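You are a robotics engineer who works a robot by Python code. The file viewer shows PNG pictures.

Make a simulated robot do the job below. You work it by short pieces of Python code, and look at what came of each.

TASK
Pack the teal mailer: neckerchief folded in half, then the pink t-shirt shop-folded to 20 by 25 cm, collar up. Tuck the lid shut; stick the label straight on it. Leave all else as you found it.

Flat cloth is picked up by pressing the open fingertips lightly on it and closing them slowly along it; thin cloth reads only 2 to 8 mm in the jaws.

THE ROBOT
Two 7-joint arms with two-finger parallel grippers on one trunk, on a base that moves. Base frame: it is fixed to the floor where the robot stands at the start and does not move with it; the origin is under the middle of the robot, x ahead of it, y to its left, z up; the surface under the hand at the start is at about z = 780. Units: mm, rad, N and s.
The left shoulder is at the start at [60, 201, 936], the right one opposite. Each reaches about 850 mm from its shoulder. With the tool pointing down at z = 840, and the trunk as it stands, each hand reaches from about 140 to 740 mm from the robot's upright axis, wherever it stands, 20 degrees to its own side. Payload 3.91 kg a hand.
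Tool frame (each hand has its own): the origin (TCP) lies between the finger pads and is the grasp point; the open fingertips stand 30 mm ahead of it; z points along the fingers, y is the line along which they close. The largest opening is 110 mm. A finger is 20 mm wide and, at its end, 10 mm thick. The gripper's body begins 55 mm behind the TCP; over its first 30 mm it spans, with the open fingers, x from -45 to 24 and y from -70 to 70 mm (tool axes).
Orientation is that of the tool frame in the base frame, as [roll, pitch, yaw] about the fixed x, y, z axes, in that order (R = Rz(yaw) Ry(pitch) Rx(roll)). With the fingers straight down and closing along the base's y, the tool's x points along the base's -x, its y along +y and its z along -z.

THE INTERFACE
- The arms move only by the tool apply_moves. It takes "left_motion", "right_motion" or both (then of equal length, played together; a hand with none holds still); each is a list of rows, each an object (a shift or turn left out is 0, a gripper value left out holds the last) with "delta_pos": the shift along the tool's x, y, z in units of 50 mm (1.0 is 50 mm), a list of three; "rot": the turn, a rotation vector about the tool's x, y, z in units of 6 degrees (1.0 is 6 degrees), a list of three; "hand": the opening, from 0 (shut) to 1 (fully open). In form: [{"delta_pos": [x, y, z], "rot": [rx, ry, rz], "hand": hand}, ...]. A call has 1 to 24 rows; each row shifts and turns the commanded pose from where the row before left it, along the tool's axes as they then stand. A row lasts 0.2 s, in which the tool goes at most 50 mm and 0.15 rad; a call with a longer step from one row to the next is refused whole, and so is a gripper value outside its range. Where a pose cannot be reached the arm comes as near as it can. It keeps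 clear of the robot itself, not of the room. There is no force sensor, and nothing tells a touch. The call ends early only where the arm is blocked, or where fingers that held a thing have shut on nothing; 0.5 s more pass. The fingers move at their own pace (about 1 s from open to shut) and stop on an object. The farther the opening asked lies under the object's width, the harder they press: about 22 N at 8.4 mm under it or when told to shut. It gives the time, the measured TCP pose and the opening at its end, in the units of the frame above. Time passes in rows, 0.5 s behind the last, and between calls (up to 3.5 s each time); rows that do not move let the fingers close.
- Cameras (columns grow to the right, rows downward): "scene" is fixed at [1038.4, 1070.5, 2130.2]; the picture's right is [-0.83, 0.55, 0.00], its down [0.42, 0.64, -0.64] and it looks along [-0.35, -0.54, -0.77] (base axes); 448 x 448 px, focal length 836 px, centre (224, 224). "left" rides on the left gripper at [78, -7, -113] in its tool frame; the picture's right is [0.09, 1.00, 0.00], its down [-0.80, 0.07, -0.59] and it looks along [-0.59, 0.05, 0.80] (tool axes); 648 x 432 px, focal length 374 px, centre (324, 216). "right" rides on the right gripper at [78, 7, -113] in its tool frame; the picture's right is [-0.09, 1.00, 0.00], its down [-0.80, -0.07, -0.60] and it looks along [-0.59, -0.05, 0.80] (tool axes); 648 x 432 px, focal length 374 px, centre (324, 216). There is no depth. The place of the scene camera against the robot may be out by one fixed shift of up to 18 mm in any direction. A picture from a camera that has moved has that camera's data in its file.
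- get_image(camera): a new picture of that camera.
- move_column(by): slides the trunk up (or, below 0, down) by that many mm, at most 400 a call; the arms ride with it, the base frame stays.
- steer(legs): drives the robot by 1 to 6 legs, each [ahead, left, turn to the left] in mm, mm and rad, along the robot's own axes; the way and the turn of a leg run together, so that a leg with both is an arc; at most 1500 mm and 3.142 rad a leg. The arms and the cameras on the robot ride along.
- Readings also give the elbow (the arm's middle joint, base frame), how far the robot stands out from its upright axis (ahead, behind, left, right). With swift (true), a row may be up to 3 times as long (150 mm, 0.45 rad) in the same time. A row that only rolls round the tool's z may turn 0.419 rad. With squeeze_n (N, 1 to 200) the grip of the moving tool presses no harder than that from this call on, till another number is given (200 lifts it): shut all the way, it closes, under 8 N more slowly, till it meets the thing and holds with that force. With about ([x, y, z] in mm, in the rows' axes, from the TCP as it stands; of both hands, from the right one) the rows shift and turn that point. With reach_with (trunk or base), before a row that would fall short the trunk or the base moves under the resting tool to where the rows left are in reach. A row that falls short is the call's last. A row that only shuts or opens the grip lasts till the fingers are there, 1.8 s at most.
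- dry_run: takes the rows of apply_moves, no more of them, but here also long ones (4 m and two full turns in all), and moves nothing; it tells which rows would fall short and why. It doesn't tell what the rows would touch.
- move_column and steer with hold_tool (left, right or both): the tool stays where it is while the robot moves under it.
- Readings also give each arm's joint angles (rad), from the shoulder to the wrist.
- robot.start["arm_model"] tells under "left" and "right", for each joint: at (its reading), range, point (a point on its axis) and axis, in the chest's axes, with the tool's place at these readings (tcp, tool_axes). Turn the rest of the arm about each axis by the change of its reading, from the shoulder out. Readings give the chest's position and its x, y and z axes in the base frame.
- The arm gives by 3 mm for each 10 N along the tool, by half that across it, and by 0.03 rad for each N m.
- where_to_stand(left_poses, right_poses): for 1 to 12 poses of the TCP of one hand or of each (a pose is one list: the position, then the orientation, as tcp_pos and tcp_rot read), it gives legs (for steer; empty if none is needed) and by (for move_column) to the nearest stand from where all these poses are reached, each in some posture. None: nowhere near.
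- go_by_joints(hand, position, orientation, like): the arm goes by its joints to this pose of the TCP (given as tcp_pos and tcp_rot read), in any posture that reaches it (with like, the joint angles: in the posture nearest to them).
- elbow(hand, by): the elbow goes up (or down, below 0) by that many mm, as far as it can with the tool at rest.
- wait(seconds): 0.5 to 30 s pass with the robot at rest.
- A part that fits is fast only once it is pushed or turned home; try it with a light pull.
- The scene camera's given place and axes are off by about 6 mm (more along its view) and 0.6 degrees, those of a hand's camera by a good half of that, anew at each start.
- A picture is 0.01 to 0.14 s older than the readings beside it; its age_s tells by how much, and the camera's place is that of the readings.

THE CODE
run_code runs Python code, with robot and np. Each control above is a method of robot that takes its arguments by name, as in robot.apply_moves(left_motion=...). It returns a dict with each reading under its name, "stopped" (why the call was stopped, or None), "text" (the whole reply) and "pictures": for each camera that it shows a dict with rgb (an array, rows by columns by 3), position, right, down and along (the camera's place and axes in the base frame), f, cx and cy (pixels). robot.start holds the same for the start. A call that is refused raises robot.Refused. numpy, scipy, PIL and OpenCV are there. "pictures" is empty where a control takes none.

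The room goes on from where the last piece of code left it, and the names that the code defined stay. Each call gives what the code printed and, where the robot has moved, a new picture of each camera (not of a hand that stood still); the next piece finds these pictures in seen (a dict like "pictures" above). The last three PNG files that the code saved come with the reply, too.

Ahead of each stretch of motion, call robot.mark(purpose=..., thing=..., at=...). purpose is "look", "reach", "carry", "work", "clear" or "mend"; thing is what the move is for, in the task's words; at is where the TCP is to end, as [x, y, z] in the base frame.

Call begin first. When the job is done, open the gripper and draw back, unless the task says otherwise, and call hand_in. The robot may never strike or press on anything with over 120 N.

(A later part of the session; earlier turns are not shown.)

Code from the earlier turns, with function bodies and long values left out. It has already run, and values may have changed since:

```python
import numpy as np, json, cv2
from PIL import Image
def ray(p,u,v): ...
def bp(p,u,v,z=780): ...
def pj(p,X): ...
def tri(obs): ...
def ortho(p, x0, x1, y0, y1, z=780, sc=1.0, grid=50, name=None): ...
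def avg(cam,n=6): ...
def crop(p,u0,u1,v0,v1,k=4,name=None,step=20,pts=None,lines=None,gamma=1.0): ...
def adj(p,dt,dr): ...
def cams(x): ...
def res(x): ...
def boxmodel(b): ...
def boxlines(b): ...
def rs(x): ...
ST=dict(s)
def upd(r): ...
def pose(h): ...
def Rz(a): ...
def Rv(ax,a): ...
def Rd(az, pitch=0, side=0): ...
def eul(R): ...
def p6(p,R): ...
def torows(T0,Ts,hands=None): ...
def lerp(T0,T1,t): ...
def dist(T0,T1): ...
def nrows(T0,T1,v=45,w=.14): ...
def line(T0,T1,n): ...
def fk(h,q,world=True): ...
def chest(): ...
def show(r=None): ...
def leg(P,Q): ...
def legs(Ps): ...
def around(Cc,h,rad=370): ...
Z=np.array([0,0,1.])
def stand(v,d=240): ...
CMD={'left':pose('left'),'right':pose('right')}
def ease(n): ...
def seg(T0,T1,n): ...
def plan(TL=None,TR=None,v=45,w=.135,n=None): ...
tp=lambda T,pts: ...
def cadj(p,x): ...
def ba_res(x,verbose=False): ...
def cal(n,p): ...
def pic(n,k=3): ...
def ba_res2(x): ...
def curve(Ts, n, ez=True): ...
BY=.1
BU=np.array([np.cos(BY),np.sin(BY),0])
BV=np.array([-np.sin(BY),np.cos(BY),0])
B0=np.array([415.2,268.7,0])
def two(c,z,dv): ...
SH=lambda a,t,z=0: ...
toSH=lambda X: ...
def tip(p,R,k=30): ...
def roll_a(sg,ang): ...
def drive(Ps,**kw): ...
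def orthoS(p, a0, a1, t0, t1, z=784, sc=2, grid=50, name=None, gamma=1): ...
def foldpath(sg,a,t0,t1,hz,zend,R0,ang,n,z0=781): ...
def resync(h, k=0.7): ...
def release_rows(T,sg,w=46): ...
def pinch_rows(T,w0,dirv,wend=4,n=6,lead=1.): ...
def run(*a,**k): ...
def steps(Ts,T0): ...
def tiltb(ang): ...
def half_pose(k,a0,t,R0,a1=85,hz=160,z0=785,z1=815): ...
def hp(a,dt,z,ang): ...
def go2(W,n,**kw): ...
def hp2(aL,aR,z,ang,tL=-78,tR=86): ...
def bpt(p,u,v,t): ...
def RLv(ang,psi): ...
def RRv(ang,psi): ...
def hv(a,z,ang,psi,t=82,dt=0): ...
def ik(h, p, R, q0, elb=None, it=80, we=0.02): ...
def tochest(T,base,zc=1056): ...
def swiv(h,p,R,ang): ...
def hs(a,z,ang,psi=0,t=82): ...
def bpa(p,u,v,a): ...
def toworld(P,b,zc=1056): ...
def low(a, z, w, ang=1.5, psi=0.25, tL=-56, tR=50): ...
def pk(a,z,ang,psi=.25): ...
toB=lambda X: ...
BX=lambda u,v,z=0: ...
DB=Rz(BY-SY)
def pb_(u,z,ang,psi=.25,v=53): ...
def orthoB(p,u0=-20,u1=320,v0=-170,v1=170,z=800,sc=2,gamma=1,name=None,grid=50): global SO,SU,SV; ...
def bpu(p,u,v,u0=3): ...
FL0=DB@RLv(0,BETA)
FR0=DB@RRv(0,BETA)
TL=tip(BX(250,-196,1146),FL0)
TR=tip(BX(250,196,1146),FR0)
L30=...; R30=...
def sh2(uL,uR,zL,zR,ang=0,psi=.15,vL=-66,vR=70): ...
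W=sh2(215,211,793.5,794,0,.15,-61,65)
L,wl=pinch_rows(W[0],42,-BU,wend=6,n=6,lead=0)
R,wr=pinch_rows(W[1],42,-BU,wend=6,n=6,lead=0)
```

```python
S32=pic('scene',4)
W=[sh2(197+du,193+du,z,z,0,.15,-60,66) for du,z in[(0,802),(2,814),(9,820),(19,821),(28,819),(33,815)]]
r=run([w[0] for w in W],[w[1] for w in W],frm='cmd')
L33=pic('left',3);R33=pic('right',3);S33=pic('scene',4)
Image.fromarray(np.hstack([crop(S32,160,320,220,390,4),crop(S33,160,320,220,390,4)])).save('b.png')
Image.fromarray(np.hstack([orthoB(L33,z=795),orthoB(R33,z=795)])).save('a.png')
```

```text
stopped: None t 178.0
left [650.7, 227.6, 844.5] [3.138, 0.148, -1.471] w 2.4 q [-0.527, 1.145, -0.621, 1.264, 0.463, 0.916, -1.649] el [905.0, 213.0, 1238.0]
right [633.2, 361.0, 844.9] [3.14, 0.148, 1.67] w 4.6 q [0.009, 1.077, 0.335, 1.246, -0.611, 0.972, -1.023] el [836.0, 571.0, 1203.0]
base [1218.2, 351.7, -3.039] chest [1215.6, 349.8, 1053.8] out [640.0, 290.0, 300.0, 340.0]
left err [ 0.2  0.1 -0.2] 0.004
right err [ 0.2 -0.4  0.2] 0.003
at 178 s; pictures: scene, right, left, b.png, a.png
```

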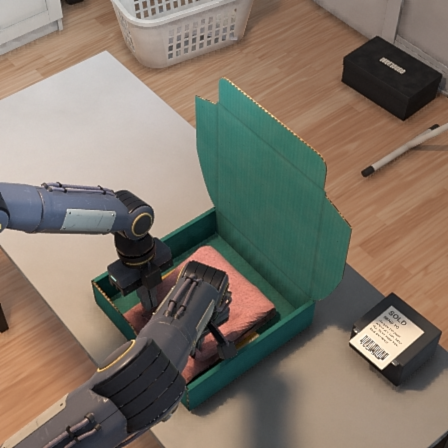

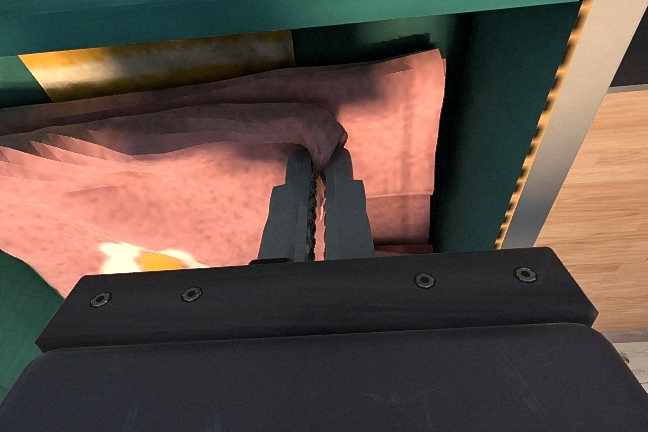

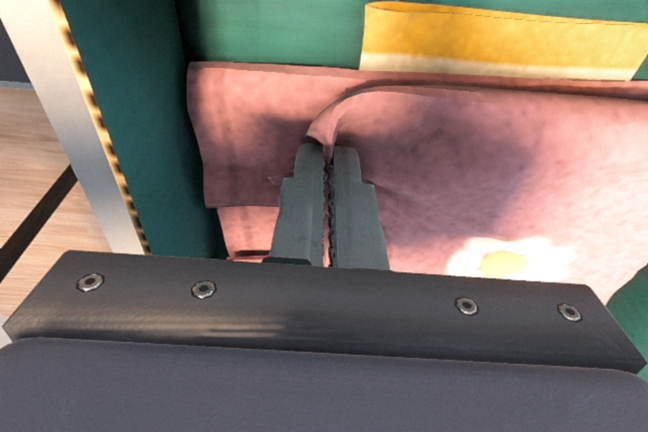

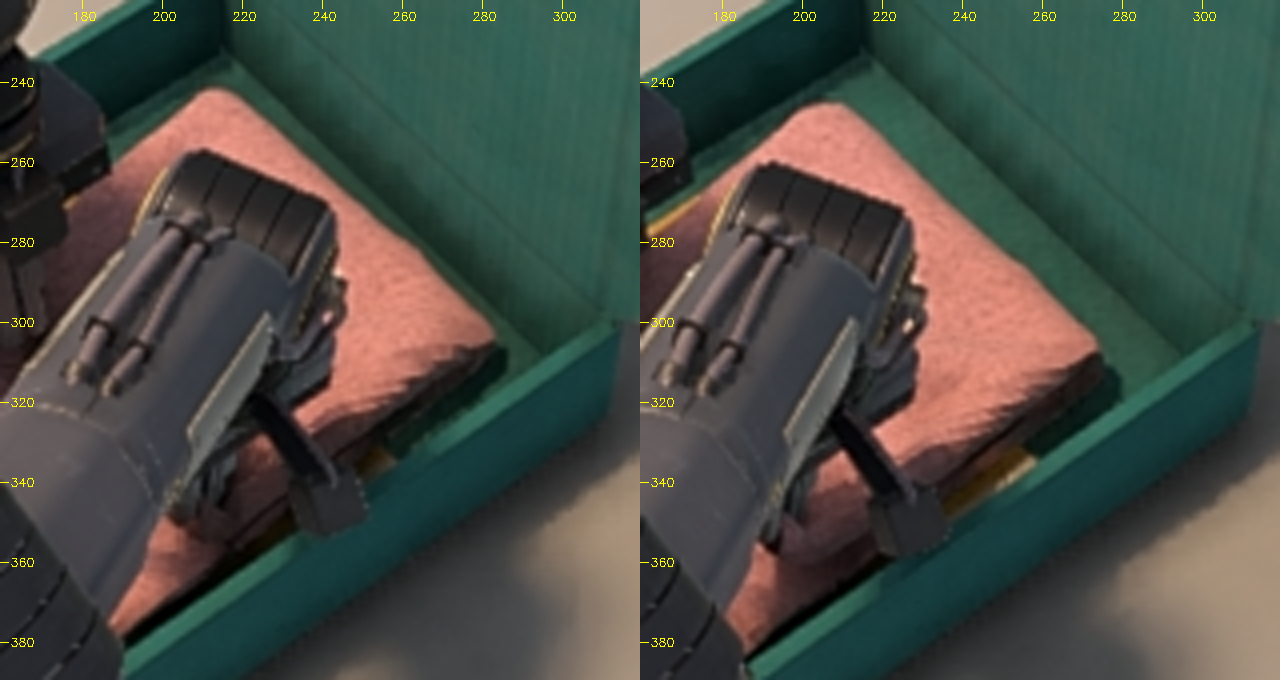

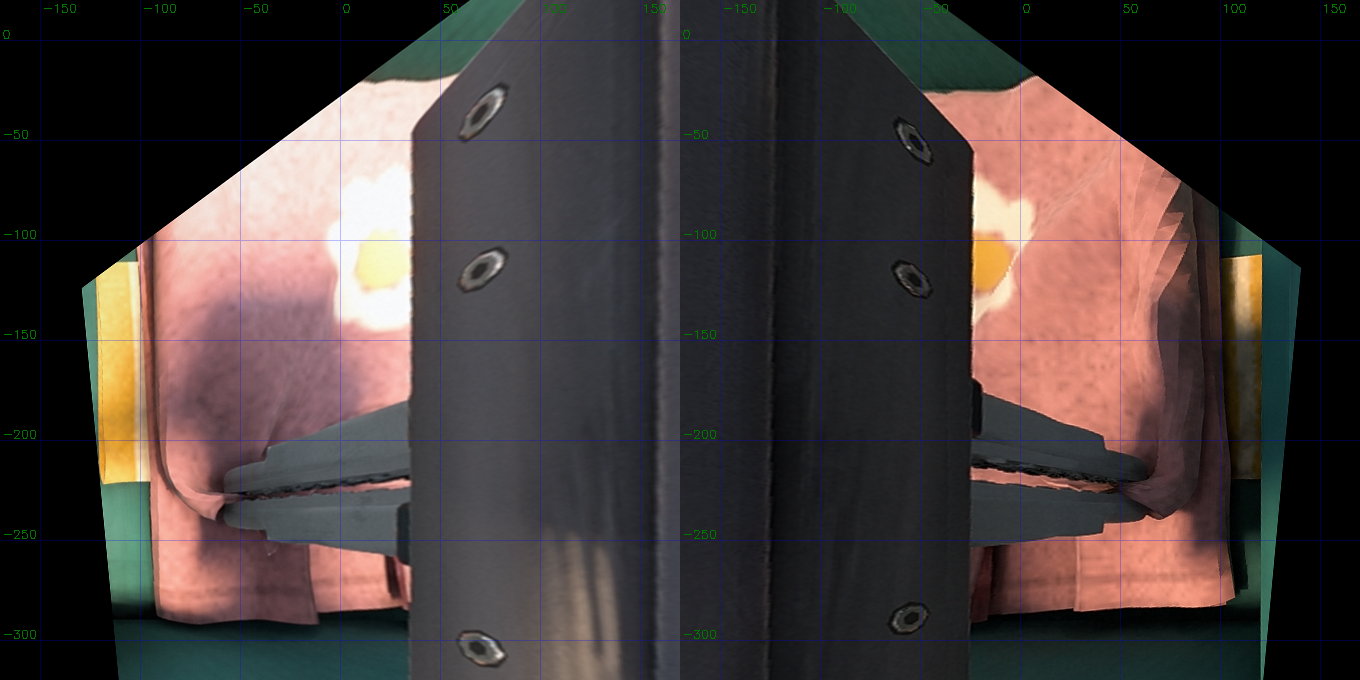

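```python
W=[sh2(229,225,z,z,0,.15,-60,66) for z in(803,794,790,788)]
r=run([w[0] for w in W],[w[1] for w in W],frm='cmd')
eL=(pose('left')[0]-CMD['left'][0])[2];eR=(pose('right')[0]-CMD['right'][0])[2]
zL=788+max(eL,0)-2.2;zR=788+max(eR,0)-2.2;print(zL,zR)
if eL>.8 and eR>.8:
    W=[sh2(229-21*k,225-17*k,zL,zR,0,.15,-60-2*k,66-2*k) for k in ease(5)]
    r=run([w[0] for w in W],[w[1] for w in W],frm='cmd')
    L34=pic('left',3);R34=pic('right',3);S34=pic('scene',4)
    Image.fromarray(np.hstack([crop(S33,160,320,220,390,4),crop(S34,160,320,220,390,4)])).save('b.png')
    Image.fromarray(np.hstack([orthoB(L34,z=790),orthoB(R34,z=790)])).save('a.png')
```

```text
stopped: None t 179.1
left [649.4, 227.7, 821.6] [3.135, 0.15, -1.471] w 2.4 q [-0.497, 1.189, -0.597, 1.248, 0.466, 0.874, -1.656] el [896.0, 212.0, 1224.0]
right [631.7, 361.2, 821.6] [-3.14, 0.15, 1.67] w 4.4 q [0.017, 1.126, 0.321, 1.232, -0.625, 0.932, -1.028] el [829.0, 568.0, 1189.0]
base [1218.3, 351.7, -3.039] chest [1217.0, 350.0, 1054.2] out [640.0, 290.0, 300.0, 330.0]
left err [-0.1  0.3  3.9] 0.007
right err [-0.3 -0.1  3.9] 0.002
789.7368676619187 789.7368676619187
stopped: None t 180.5
left [629.5, 224.4, 822.1] [3.14, 0.15, -1.471] w 2.4 q [-0.463, 1.227, -0.597, 1.138, 0.454, 0.939, -1.639] el [887.0, 208.0, 1210.0]
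right [615.8, 357.4, 821.8] [3.138, 0.15, 1.668] w 4.4 q [0.01, 1.166, 0.328, 1.136, -0.613, 0.984, -1.061] el [824.0, 560.0, 1178.0]
base [1218.3, 351.7, -3.039] chest [1216.9, 349.9, 1053.8] out [660.0, 290.0, 300.0, 330.0]
left err [0.7 1.1 2.7] 0.002
right err [ 0.5 -0.2  2.4] 0.004
at 182 s; pictures: scene, right, left, b.png, a.png
```

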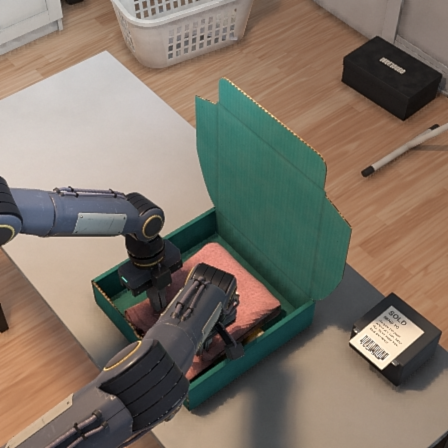

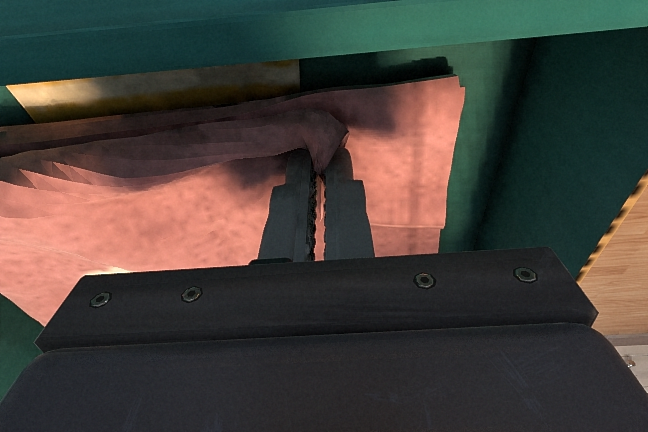

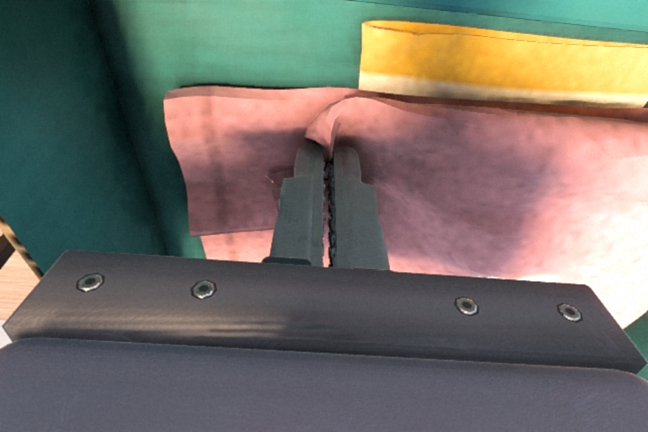

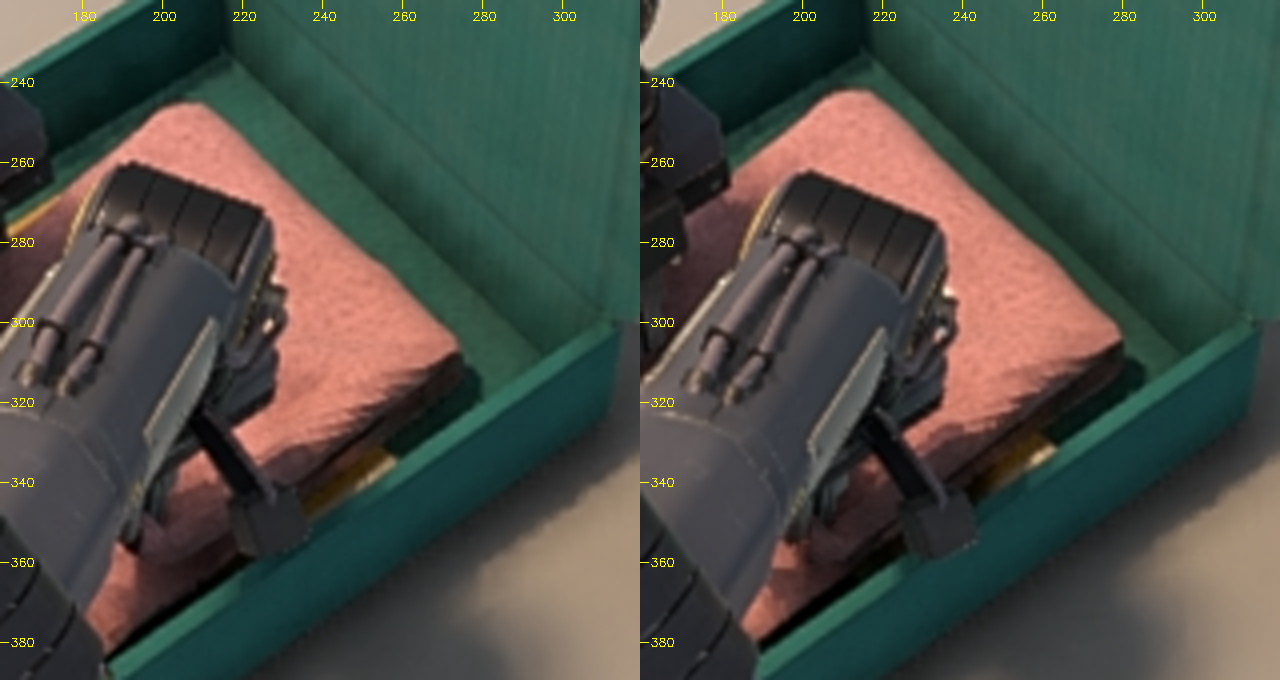

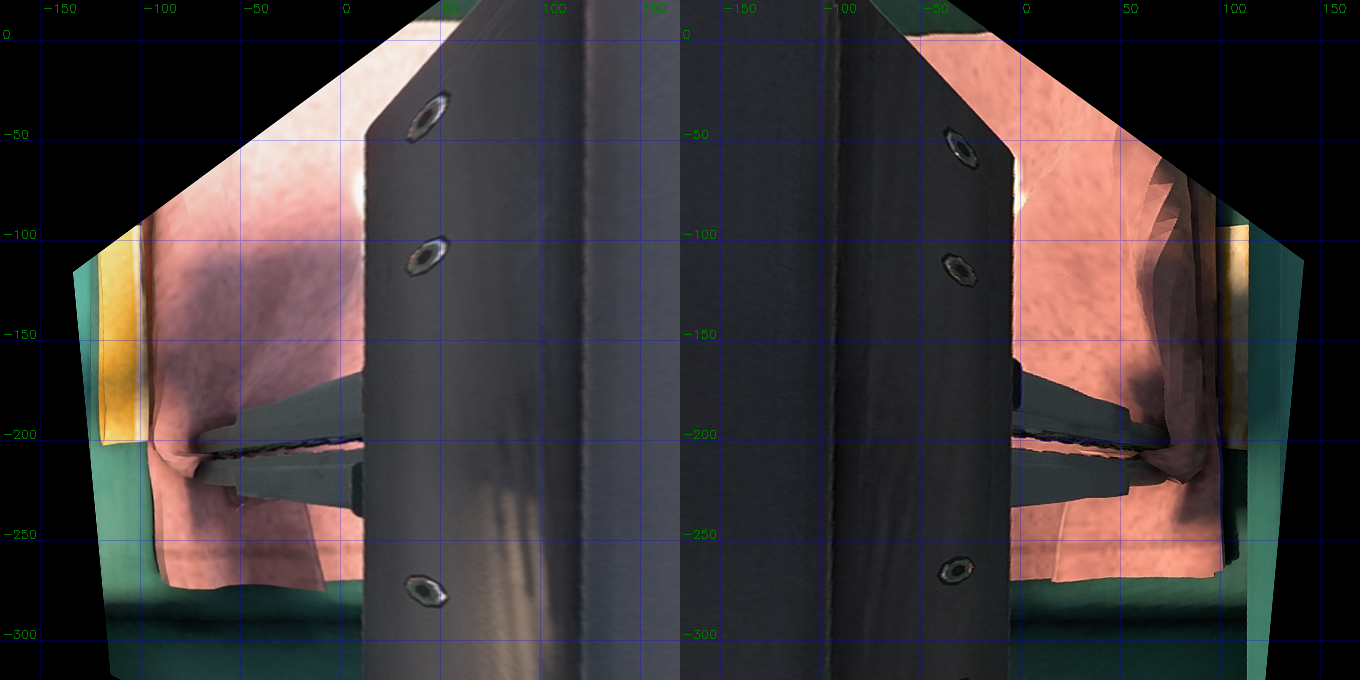

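```python
W=[sh2(u,u,z,z,0,.15,-62,64) for u,z in[(209,800),(212,806),(220,808),(226,812),(228,830)]]
ws=[0,18,40,44,44]
T1=W[-1]
L=[w[0] for w in W]+curve([T1[0],sh2(232,232,900,900,0,.18,-80,80)[0],TL],10,ez=False)
R=[w[1] for w in W]+curve([T1[1],sh2(232,232,900,900,0,.18,-80,80)[1],TR],10,ez=False)
ws=ws+[44,44]+[30]*8
print(steps(L,CMD['left']))
robot.mark(purpose="reach",thing="mailer's lid (side flaps)",at=[float(x) for x in tip(BX(2,182,1090),FR0)[0]])
r=run(L,R,ws,ws,frm='cmd')
L35=pic('left',4);R35=pic('right',4);S35=pic('scene',6)
Image.fromarray(np.hstack([orthoB(L35,z=795,gamma=1.8),orthoB(R35,z=795)])).save('a.png')
crop(L35,280,520,5,175,5,'b.png',gamma=2.2,step=10);crop(R35,135,375,0,175,5,'c.png',gamma=1.2,step=10)
```

```text
[(10, 0.0), (7, 0.0), (8, 0.0), (7, 0.0), (18, 0.0), (35, 0.01), (34, 0.01), (34, 0.01), (34, 0.01), (34, 0.01), (35, 0.01), (35, 0.01), (35, 0.01), (35, 0.01), (35, 0.01)]
stopped: None t 185.5
left [684.8, 91.0, 1175.2] [3.14, 0.278, -1.47] w 30.4 q [-0.44, 0.663, -0.744, 0.859, 0.365, 1.731, -1.693] el [993.0, 116.0, 1335.0]
right [643.2, 496.4, 1175.1] [3.138, 0.279, 1.667] w 30.6 q [0.134, 0.627, 0.531, 0.855, -0.374, 1.737, -1.312] el [931.0, 642.0, 1302.0]
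base [1218.2, 351.7, -3.039] chest [1216.0, 349.8, 1054.0] out [610.0, 290.0, 340.0, 400.0]
left err [0.5 0.6 0.4] 0.003
right err [-0.4 -0.5  0.3] 0.005
at 186 s; pictures: scene, right, left, a.png, b.png, c.png
```

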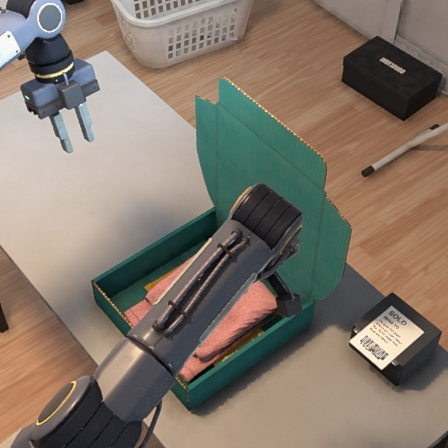

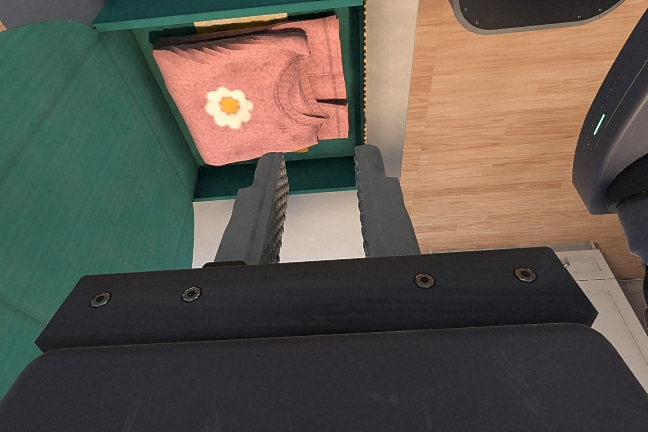

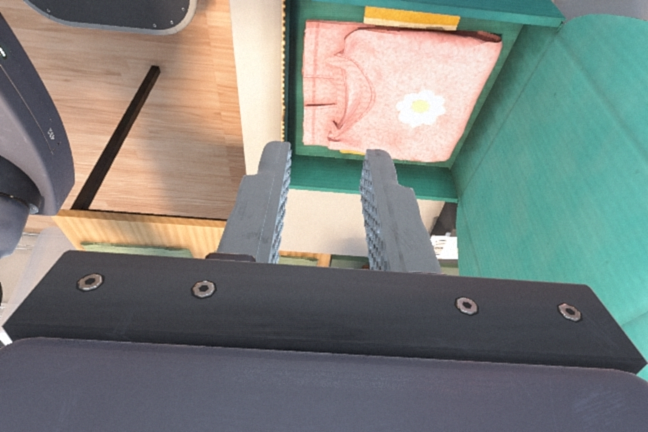

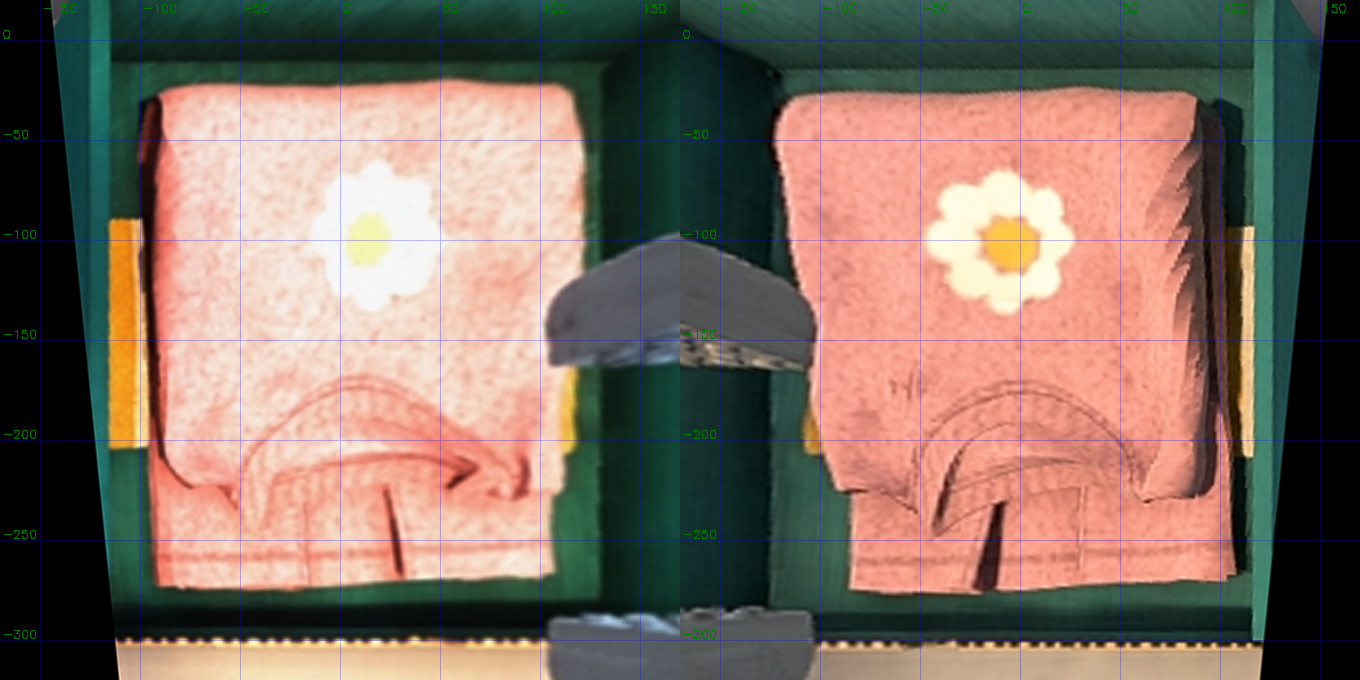

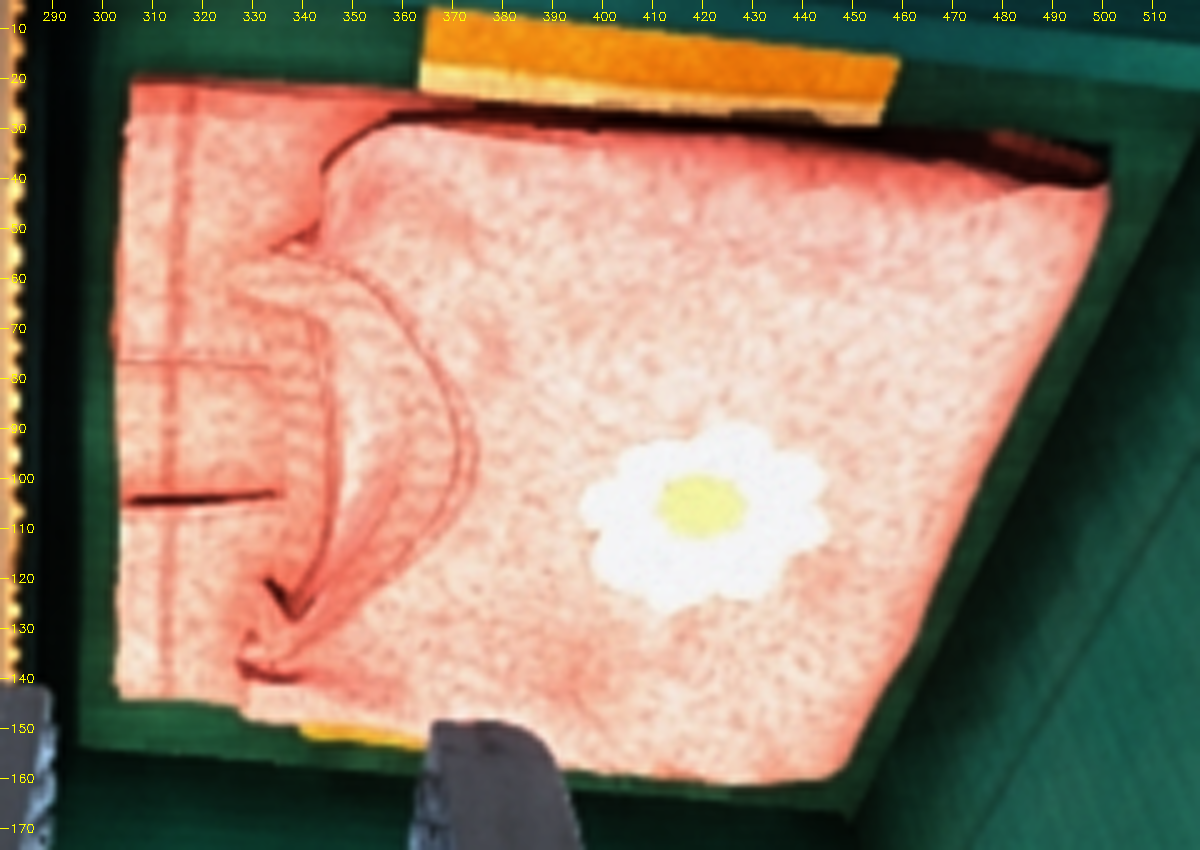

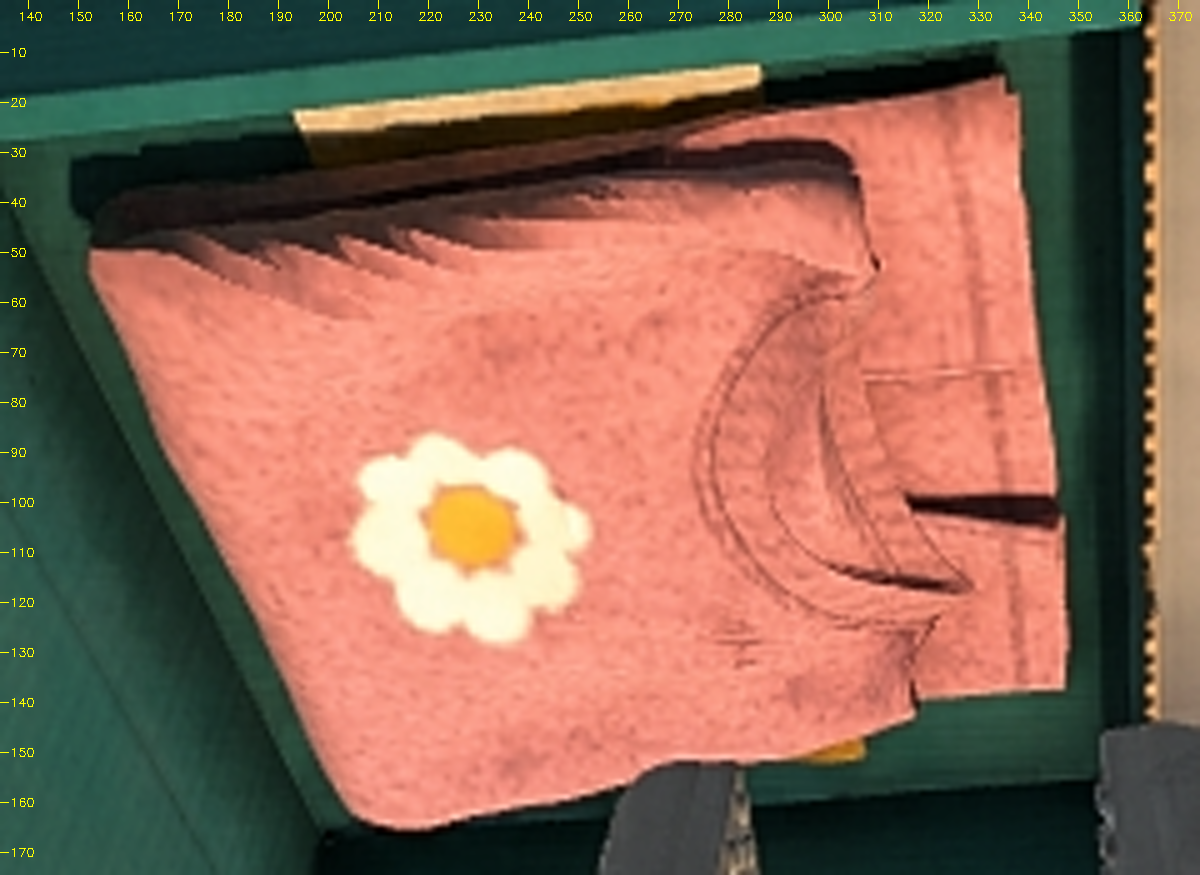

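```python
b=np.array(ST['robot x, y, heading']);print(toB(np.r_[b[:2],0]))
pb=np.r_[b[:2],0]-BU*246
r=drive([[pb[0],pb[1],BY+np.pi]])
for h in CMD: print(h,toB(pose(h)[0]+30*pose(h)[1][:,2]).round(1))
L36=pic('left',4);R36=pic('right',4);S36=pic('scene',6)
```

```text
[807.27   2.42   0.  ]
stopped: None t 187.7
left [439.5, 67.4, 1174.5] [3.14, 0.278, -1.471] w 30.4 q [-0.44, 0.663, -0.744, 0.859, 0.363, 1.731, -1.691] el [748.0, 92.0, 1335.0]
right [398.4, 472.7, 1174.1] [3.138, 0.279, 1.663] w 30.6 q [0.134, 0.628, 0.531, 0.853, -0.375, 1.737, -1.312] el [687.0, 618.0, 1302.0]
base [972.7, 324.6, -3.041] chest [971.6, 324.9, 1053.9] out [620.0, 290.0, 340.0, 400.0]
left [   4.  -194.5 1145.7]
right [   3.7  196.4 1145.3]
at 188 s; pictures: scene, right, left
```

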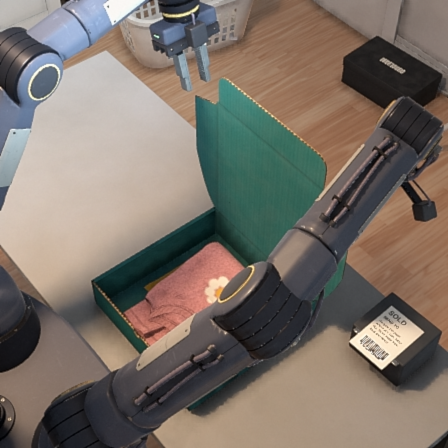

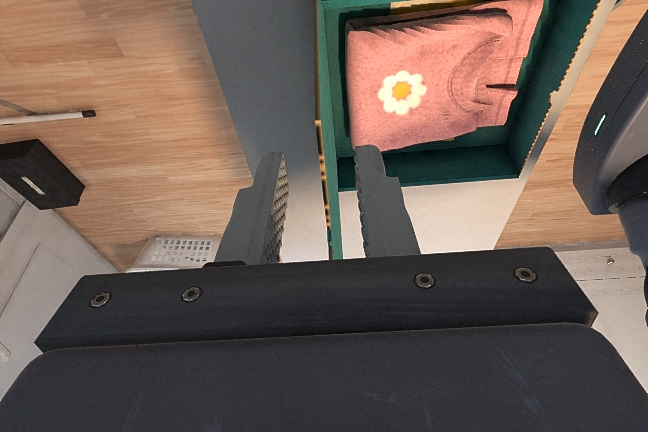

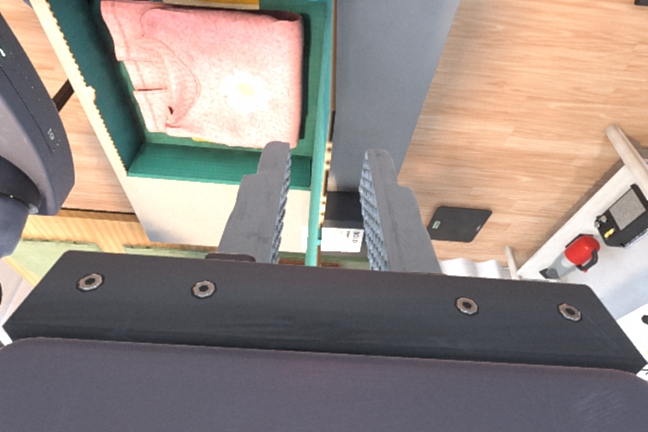

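```python
Image.fromarray(np.hstack([crop(L36,280,400,0,270,5,gamma=1.2),crop(R36,260,380,0,270,5,gamma=.7)])).save('a.png')
crop(S35,180,370,60,320,5,'b.png',gamma=.7,step=10)
```

```text
at 188 s; pictures: a.png, b.png
```

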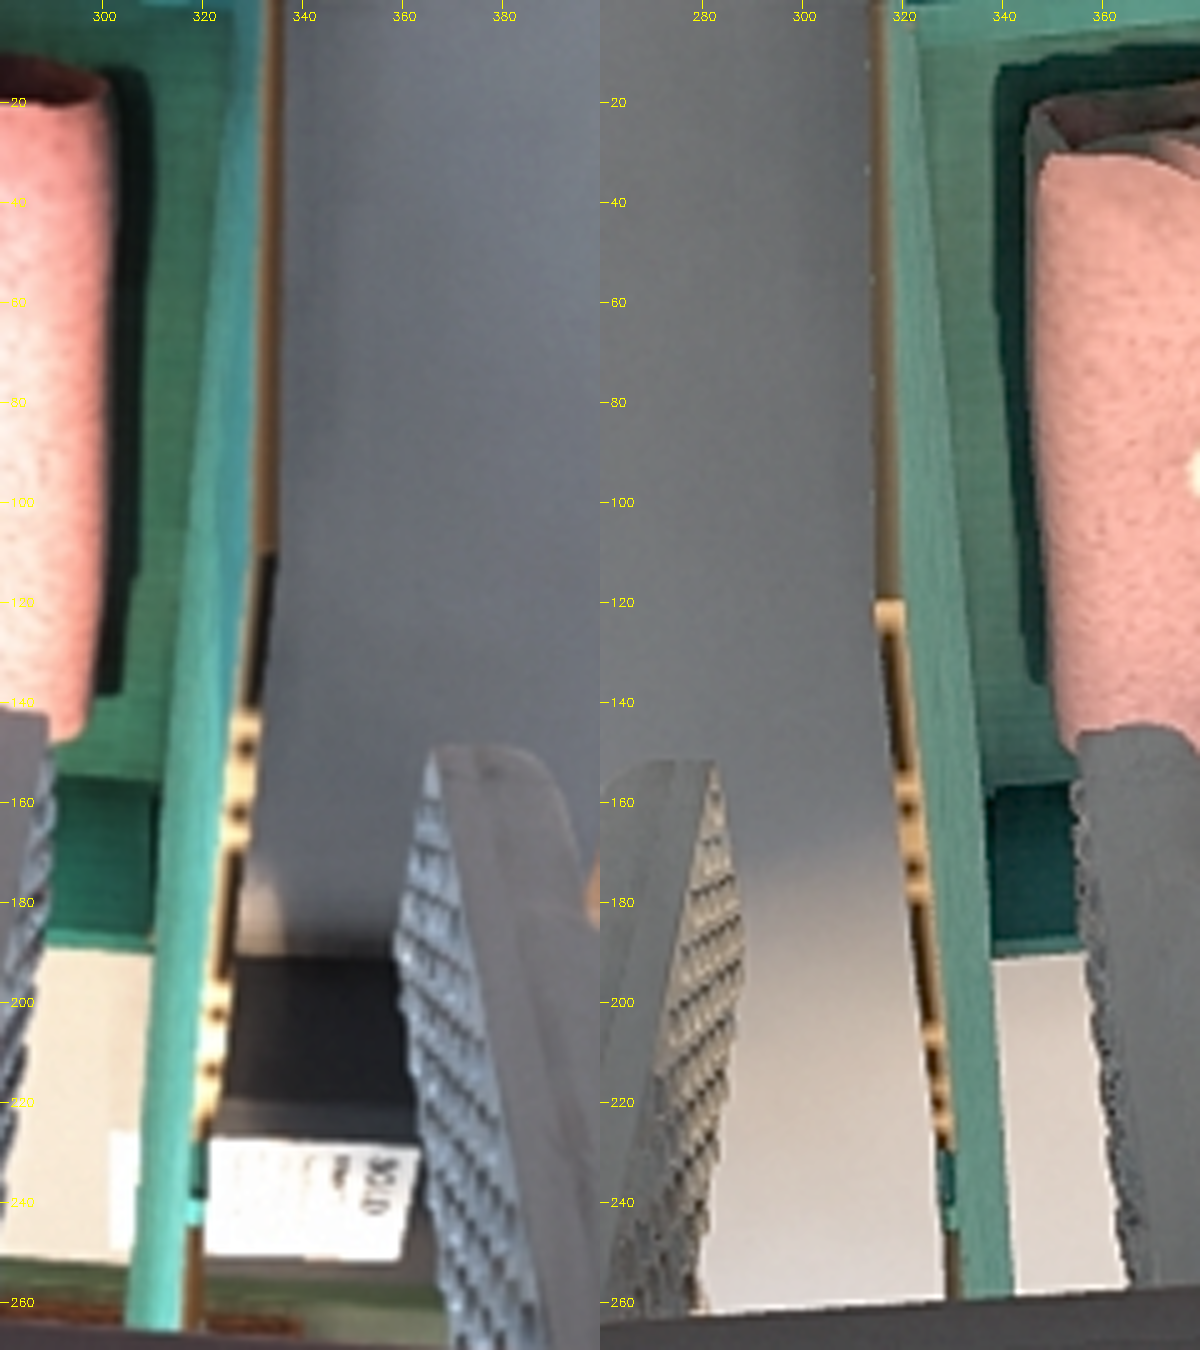

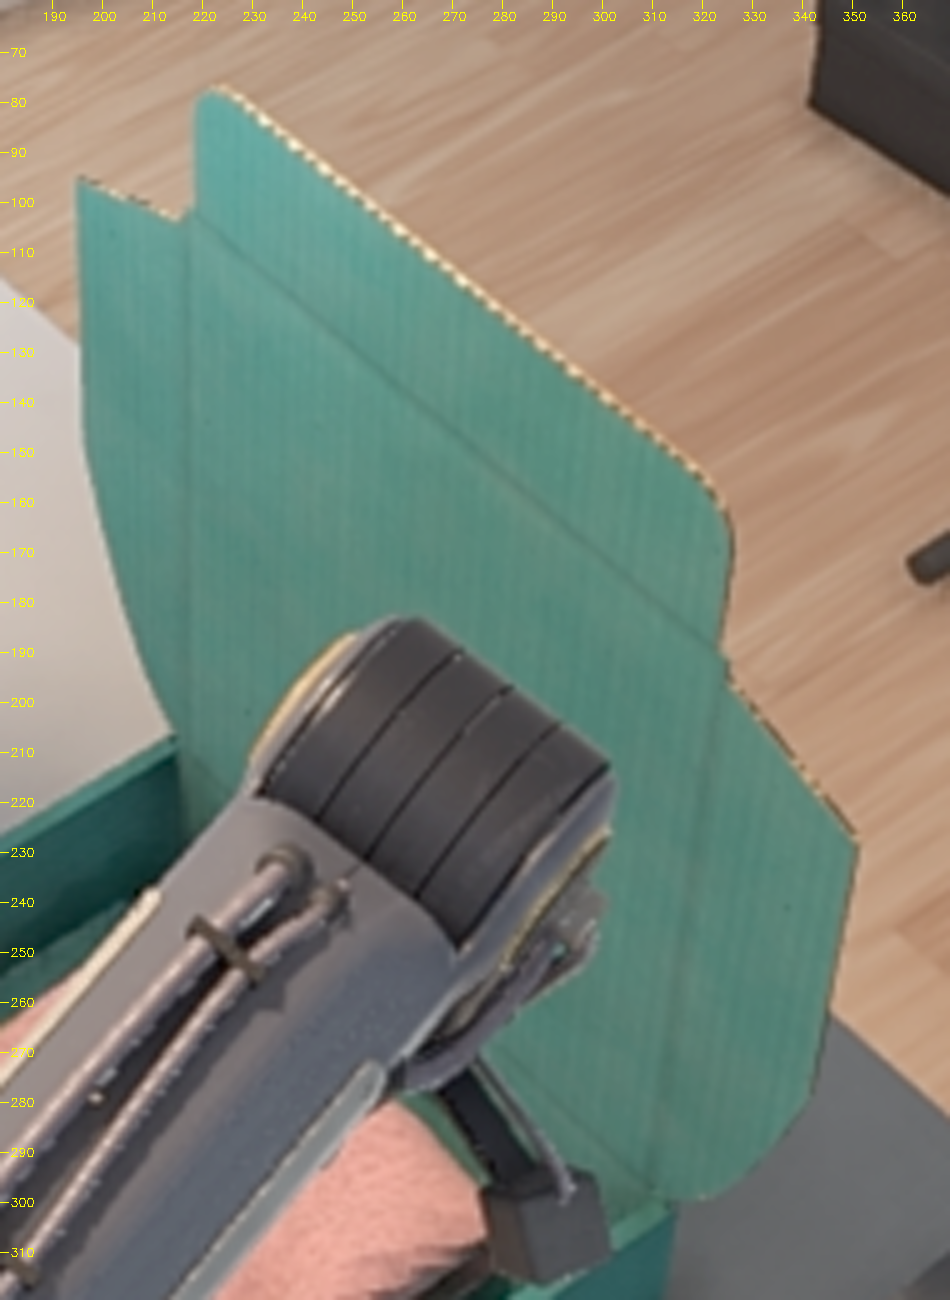

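```python
for n,o in {'L outer':[(L36,332,110),(S35,195.5,95)],'L crease':[(L36,320,227),(S35,215.5,103.5)],'R outer':[(R36,317.5,119.5),(S35,351,227)],'R crease':[(R36,328.5,229),(S35,325,195)],
  'back wall top L':[(R36,338,191),(S35,214.5,206.5),(R35,193,201)],'front top L':[(R36,519,179),(S35,92.5,281)],'front top R':[(L36,127,175),(S35,188,389.5)]}.items():
    X,e=tri(o);print(n,toB(X).round(1),e)
for u in(2,4): print(bpu(S35,323.5,188,u),bpu(S35,218,103,u),bpu(S35,321,157,u),bpu(S35,224,77.5,u),bpu(S35,309,298,u),bpu(S35,318,245,u),bpu(S35,217,150,u))
print('side walls',toB(bp(R36,450,184.5,855)),toB(bp(R36,450,179,855)),toB(bp(L36,220,181,855)))
```

```text
L outer [   1.  -201.8 1117.3] [array([4.2, 2.6]), array([-1.1,  0.5])]
L crease [   1.8 -141.6 1139.8] [array([2.1, 1.3]), array([-0.6,  0.3])]
R outer [   2.7  200.9 1118. ] [array([-0.9,  4.4]), array([0.3, 1.3])]
R crease [   1.7  136.9 1137.8] [array([-1.7,  2.9]), array([-0.2,  1.2])]
back wall top L [   4.8 -145.7  854.8] [array([-0.8,  0.6]), array([-1. ,  2.1]), array([-1.3,  1.3])]
front top L [ 296.7 -146.1  860.8] [array([-0.2,  0.7]), array([0.1, 0.5])]
front top R [295.4 145.  857.3] [array([-0.7, -0.3]), array([ 0.6, -0.1])]
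[   2.  132. 1154.] [   2. -132. 1148.] [   2.  119. 1213.] [   2. -116. 1217.] [  2. 134. 848.] [   2.  137. 1012.] [   2. -136. 1029.]
[   4.  134. 1157.] [   4. -130. 1151.] [   4.  120. 1216.] [   4. -114. 1220.] [  4. 135. 852.] [   4.  139. 1015.] [   4. -134. 1032.]
side walls [ 189.96 -150.66  855.  ] [ 187.66 -137.31  855.  ] [149.88 145.12 855.  ]
at 188 s; pictures: none, as the robot has not moved
```

```python
HU,HZ,V0,CL=2.3,855.,-.3,136.5
def lidax(ph): return BU*np.cos(ph)+Z*np.sin(ph),BU*np.sin(ph)-Z*np.cos(ph)
def LP(ph,e,l,n):
    E,N=lidax(ph);return BX(HU,V0+l,HZ)+E*e+N*n
def flapT(sg,ph,th,e=237,d=44,back=0):
    E,N=lidax(ph);dv=sg*BV*np.cos(th)+N*np.sin(th)
    R0=FR0 if sg>0 else FL0
    Rl=Rv(BV,np.pi/2-ph)           # lid swings toward the robot
    Rf=Rv(Z,-sg*th)                # flap swings toward the robot
    R=Rl@Rf@R0
    return tip(LP(ph,e,sg*CL,0)+dv*d-R[:,2]*back,R)
# self-check of the two turns
print((Rv(BV,.5)@Z)@BU,(Rv(Z,-.5)@BV)@BU,(Rv(Z,.5)@-BV)@BU)
resync('left');resync('right')
D=np.radians
ks=ease(16)
PH=[D(90-18*np.clip((k-.45)/.55,0,1)) for k in ks];THS=[D(97)*min(1,k/.92) for k in ks]
L0_=[flapT(-1,D(90),0,back=x) for x in(40,20,6,0)];R0_=[flapT(1,D(90),0,back=x) for x in(40,20,6,0)]
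L1_=[flapT(-1,p,t) for p,t in zip(PH,THS)];R1_=[flapT(1,p,t) for p,t in zip(PH,THS)]
print(steps(L0_+L1_,CMD['left']))
if run(L0_+L1_,R0_+R1_,dry=True):
    r=run(L0_+[L0_[-1]]*2,R0_+[R0_[-1]]*2,[30,24,18,12,0,0],[30,24,18,12,0,0],frm='cmd',squeeze_n=12)
```

```text
0.479425538604203 0.47942553860420306 0.4794255386042031
[(15, 0.0), (20, 0.0), (14, 0.0), (6, 0.0), (3, 0.06), (6, 0.12), (6, 0.12), (6, 0.12), (6, 0.12), (6, 0.12), (6, 0.12), (13, 0.13), (15, 0.13), (14, 0.13), (14, 0.13), (13, 0.13), (13, 0.13), (12, 0.13), (10, 0.05), (5, 0.02)]
every row is in reach
stopped: None t 189.8
left [437.1, 80.8, 1121.2] [3.141, 0.278, -1.47] w 2.6 q [-0.464, 0.668, -0.723, 1.038, 0.351, 1.557, -1.712] el [749.0, 97.0, 1336.0]
right [398.9, 456.5, 1121.0] [3.142, 0.281, 1.669] w 2.6 q [0.173, 0.63, 0.524, 1.038, -0.367, 1.559, -1.295] el [687.0, 625.0, 1299.0]
base [972.7, 324.6, -3.041] chest [971.9, 324.9, 1054.0] out [620.0, 290.0, 320.0, 400.0]
left err [0.7 0.  0.4] 0.002
right err [0.2 0.  0.2] 0.002
at 190 s; pictures: scene, right, left
```

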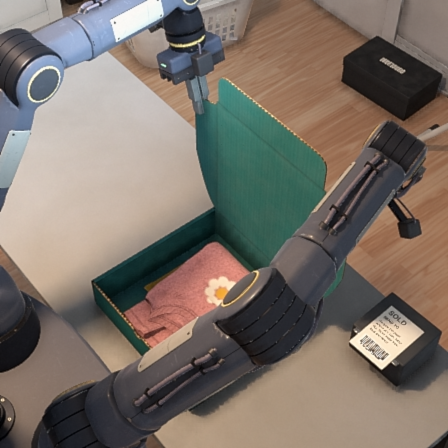

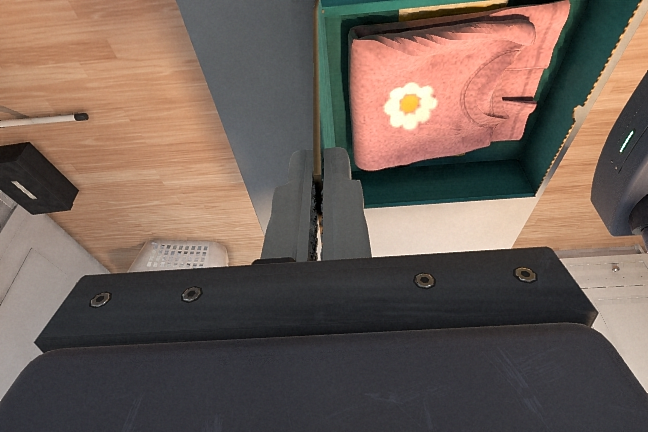

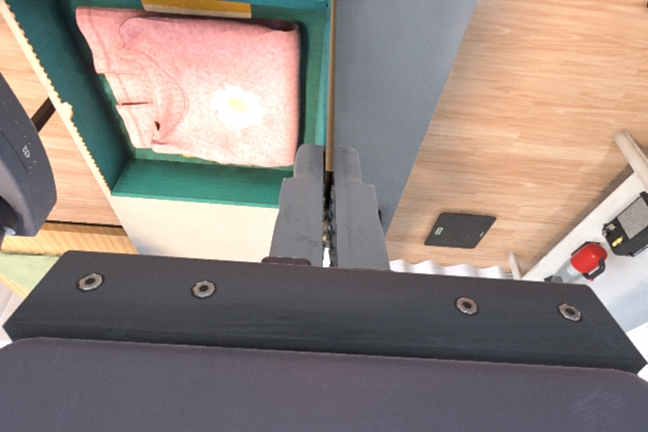

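```python
robot.mark(purpose="work",thing="mailer's lid (fold side flaps in, lower it)",at=[float(x) for x in flapT(1,D(26),D(96))[0]])
r=run(L1_,R1_,frm='cmd')
L37=pic('left',3);R37=pic('right',3);S37=pic('scene',4)
crop(S37,80,380,60,420,3,'b.png',gamma=.8)
```

```text
stopped: None t 193.4
left [562.2, 152.3, 1092.5] [-3.096, 0.595, 0.241] w 2.6 q [-1.765, 0.623, -1.655, 2.059, 0.269, 0.592, 0.108] el [964.0, 210.0, 1379.0]
right [536.4, 411.8, 1092.4] [3.096, 0.599, -0.04] w 2.9 q [-0.26, 0.084, 0.279, 2.061, -0.901, 0.827, 1.127] el [856.0, 625.0, 1373.0]
base [972.7, 324.6, -3.041] chest [973.6, 325.3, 1054.2] out [450.0, 290.0, 290.0, 380.0]
left err [0.8 0.  0.7] 0.004
right err [1.  0.6 0.6] 0.008
at 193 s; pictures: scene, right, left, b.png
```

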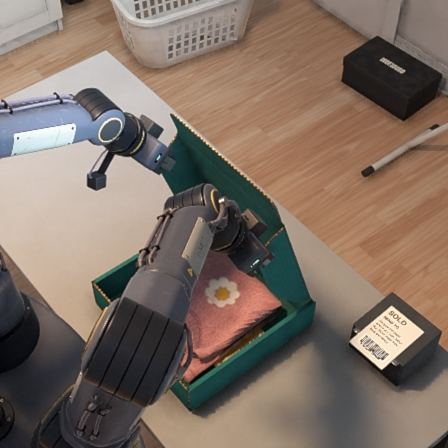

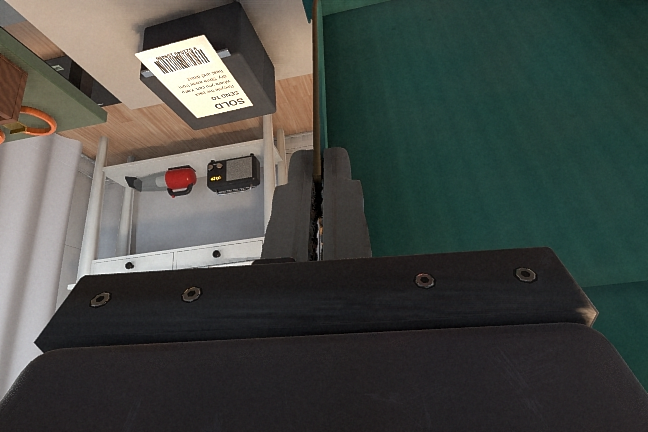

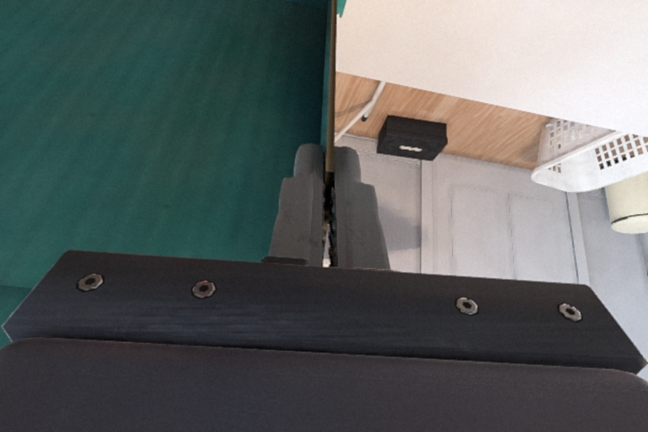

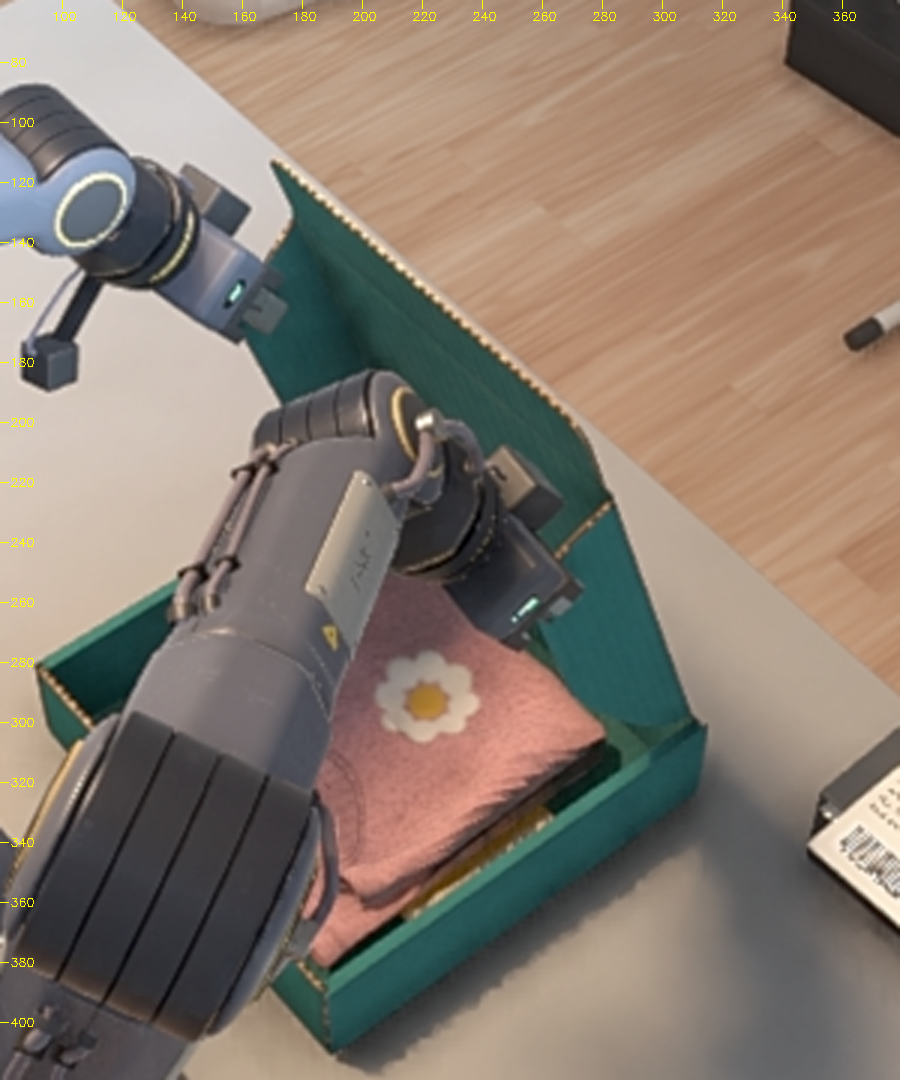

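```python
def hold_drive(P,which='both'):
    old={h:pose(h) for h in CMD}
    r=upd(robot.steer(legs=legs([P]),hold_tool=which));show(r)
    for h in CMD: print(h,(pose(h)[0]-old[h][0]).round(1));CMD[h]=pose(h)
    return r
pb=BX(845,0);r=hold_drive([pb[0],pb[1],BY+np.pi])
ks=ease(12)
PH=[D(72-45*k) for k in ks];THS=[D(97-2*np.clip((k-.6)/.4,0,1)) for k in ks]
L2_=[flapT(-1,p,t) for p,t in zip(PH,THS)];R2_=[flapT(1,p,t) for p,t in zip(PH,THS)]
print(steps(L2_,CMD['left']));run(L2_,R2_,dry=True)
```

```text
stopped: None t 199.7
left [565.4, 153.0, 1092.3] [-3.098, 0.595, 0.239] w 2.6 q [-0.668, 1.007, -1.038, 0.944, 0.483, 0.906, 0.033] el [988.0, 229.0, 1285.0]
right [538.8, 411.5, 1091.5] [3.098, 0.592, -0.037] w 2.6 q [-0.143, 0.838, 0.271, 0.937, -0.833, 0.997, 0.623] el [929.0, 567.0, 1279.0]
base [1259.6, 352.2, -3.038] chest [1258.3, 353.9, 1053.8] out [740.0, 290.0, 300.0, 320.0]
left [ 3.2  0.7 -0.2]
right [ 2.4 -0.3 -0.9]
[(7, 0.03), (19, 0.07), (19, 0.07), (19, 0.07), (19, 0.07), (19, 0.07), (19, 0.07), (19, 0.07), (19, 0.07), (19, 0.07), (19, 0.07), (10, 0.04)]
every row is in reach
at 200 s; pictures: scene, left
```

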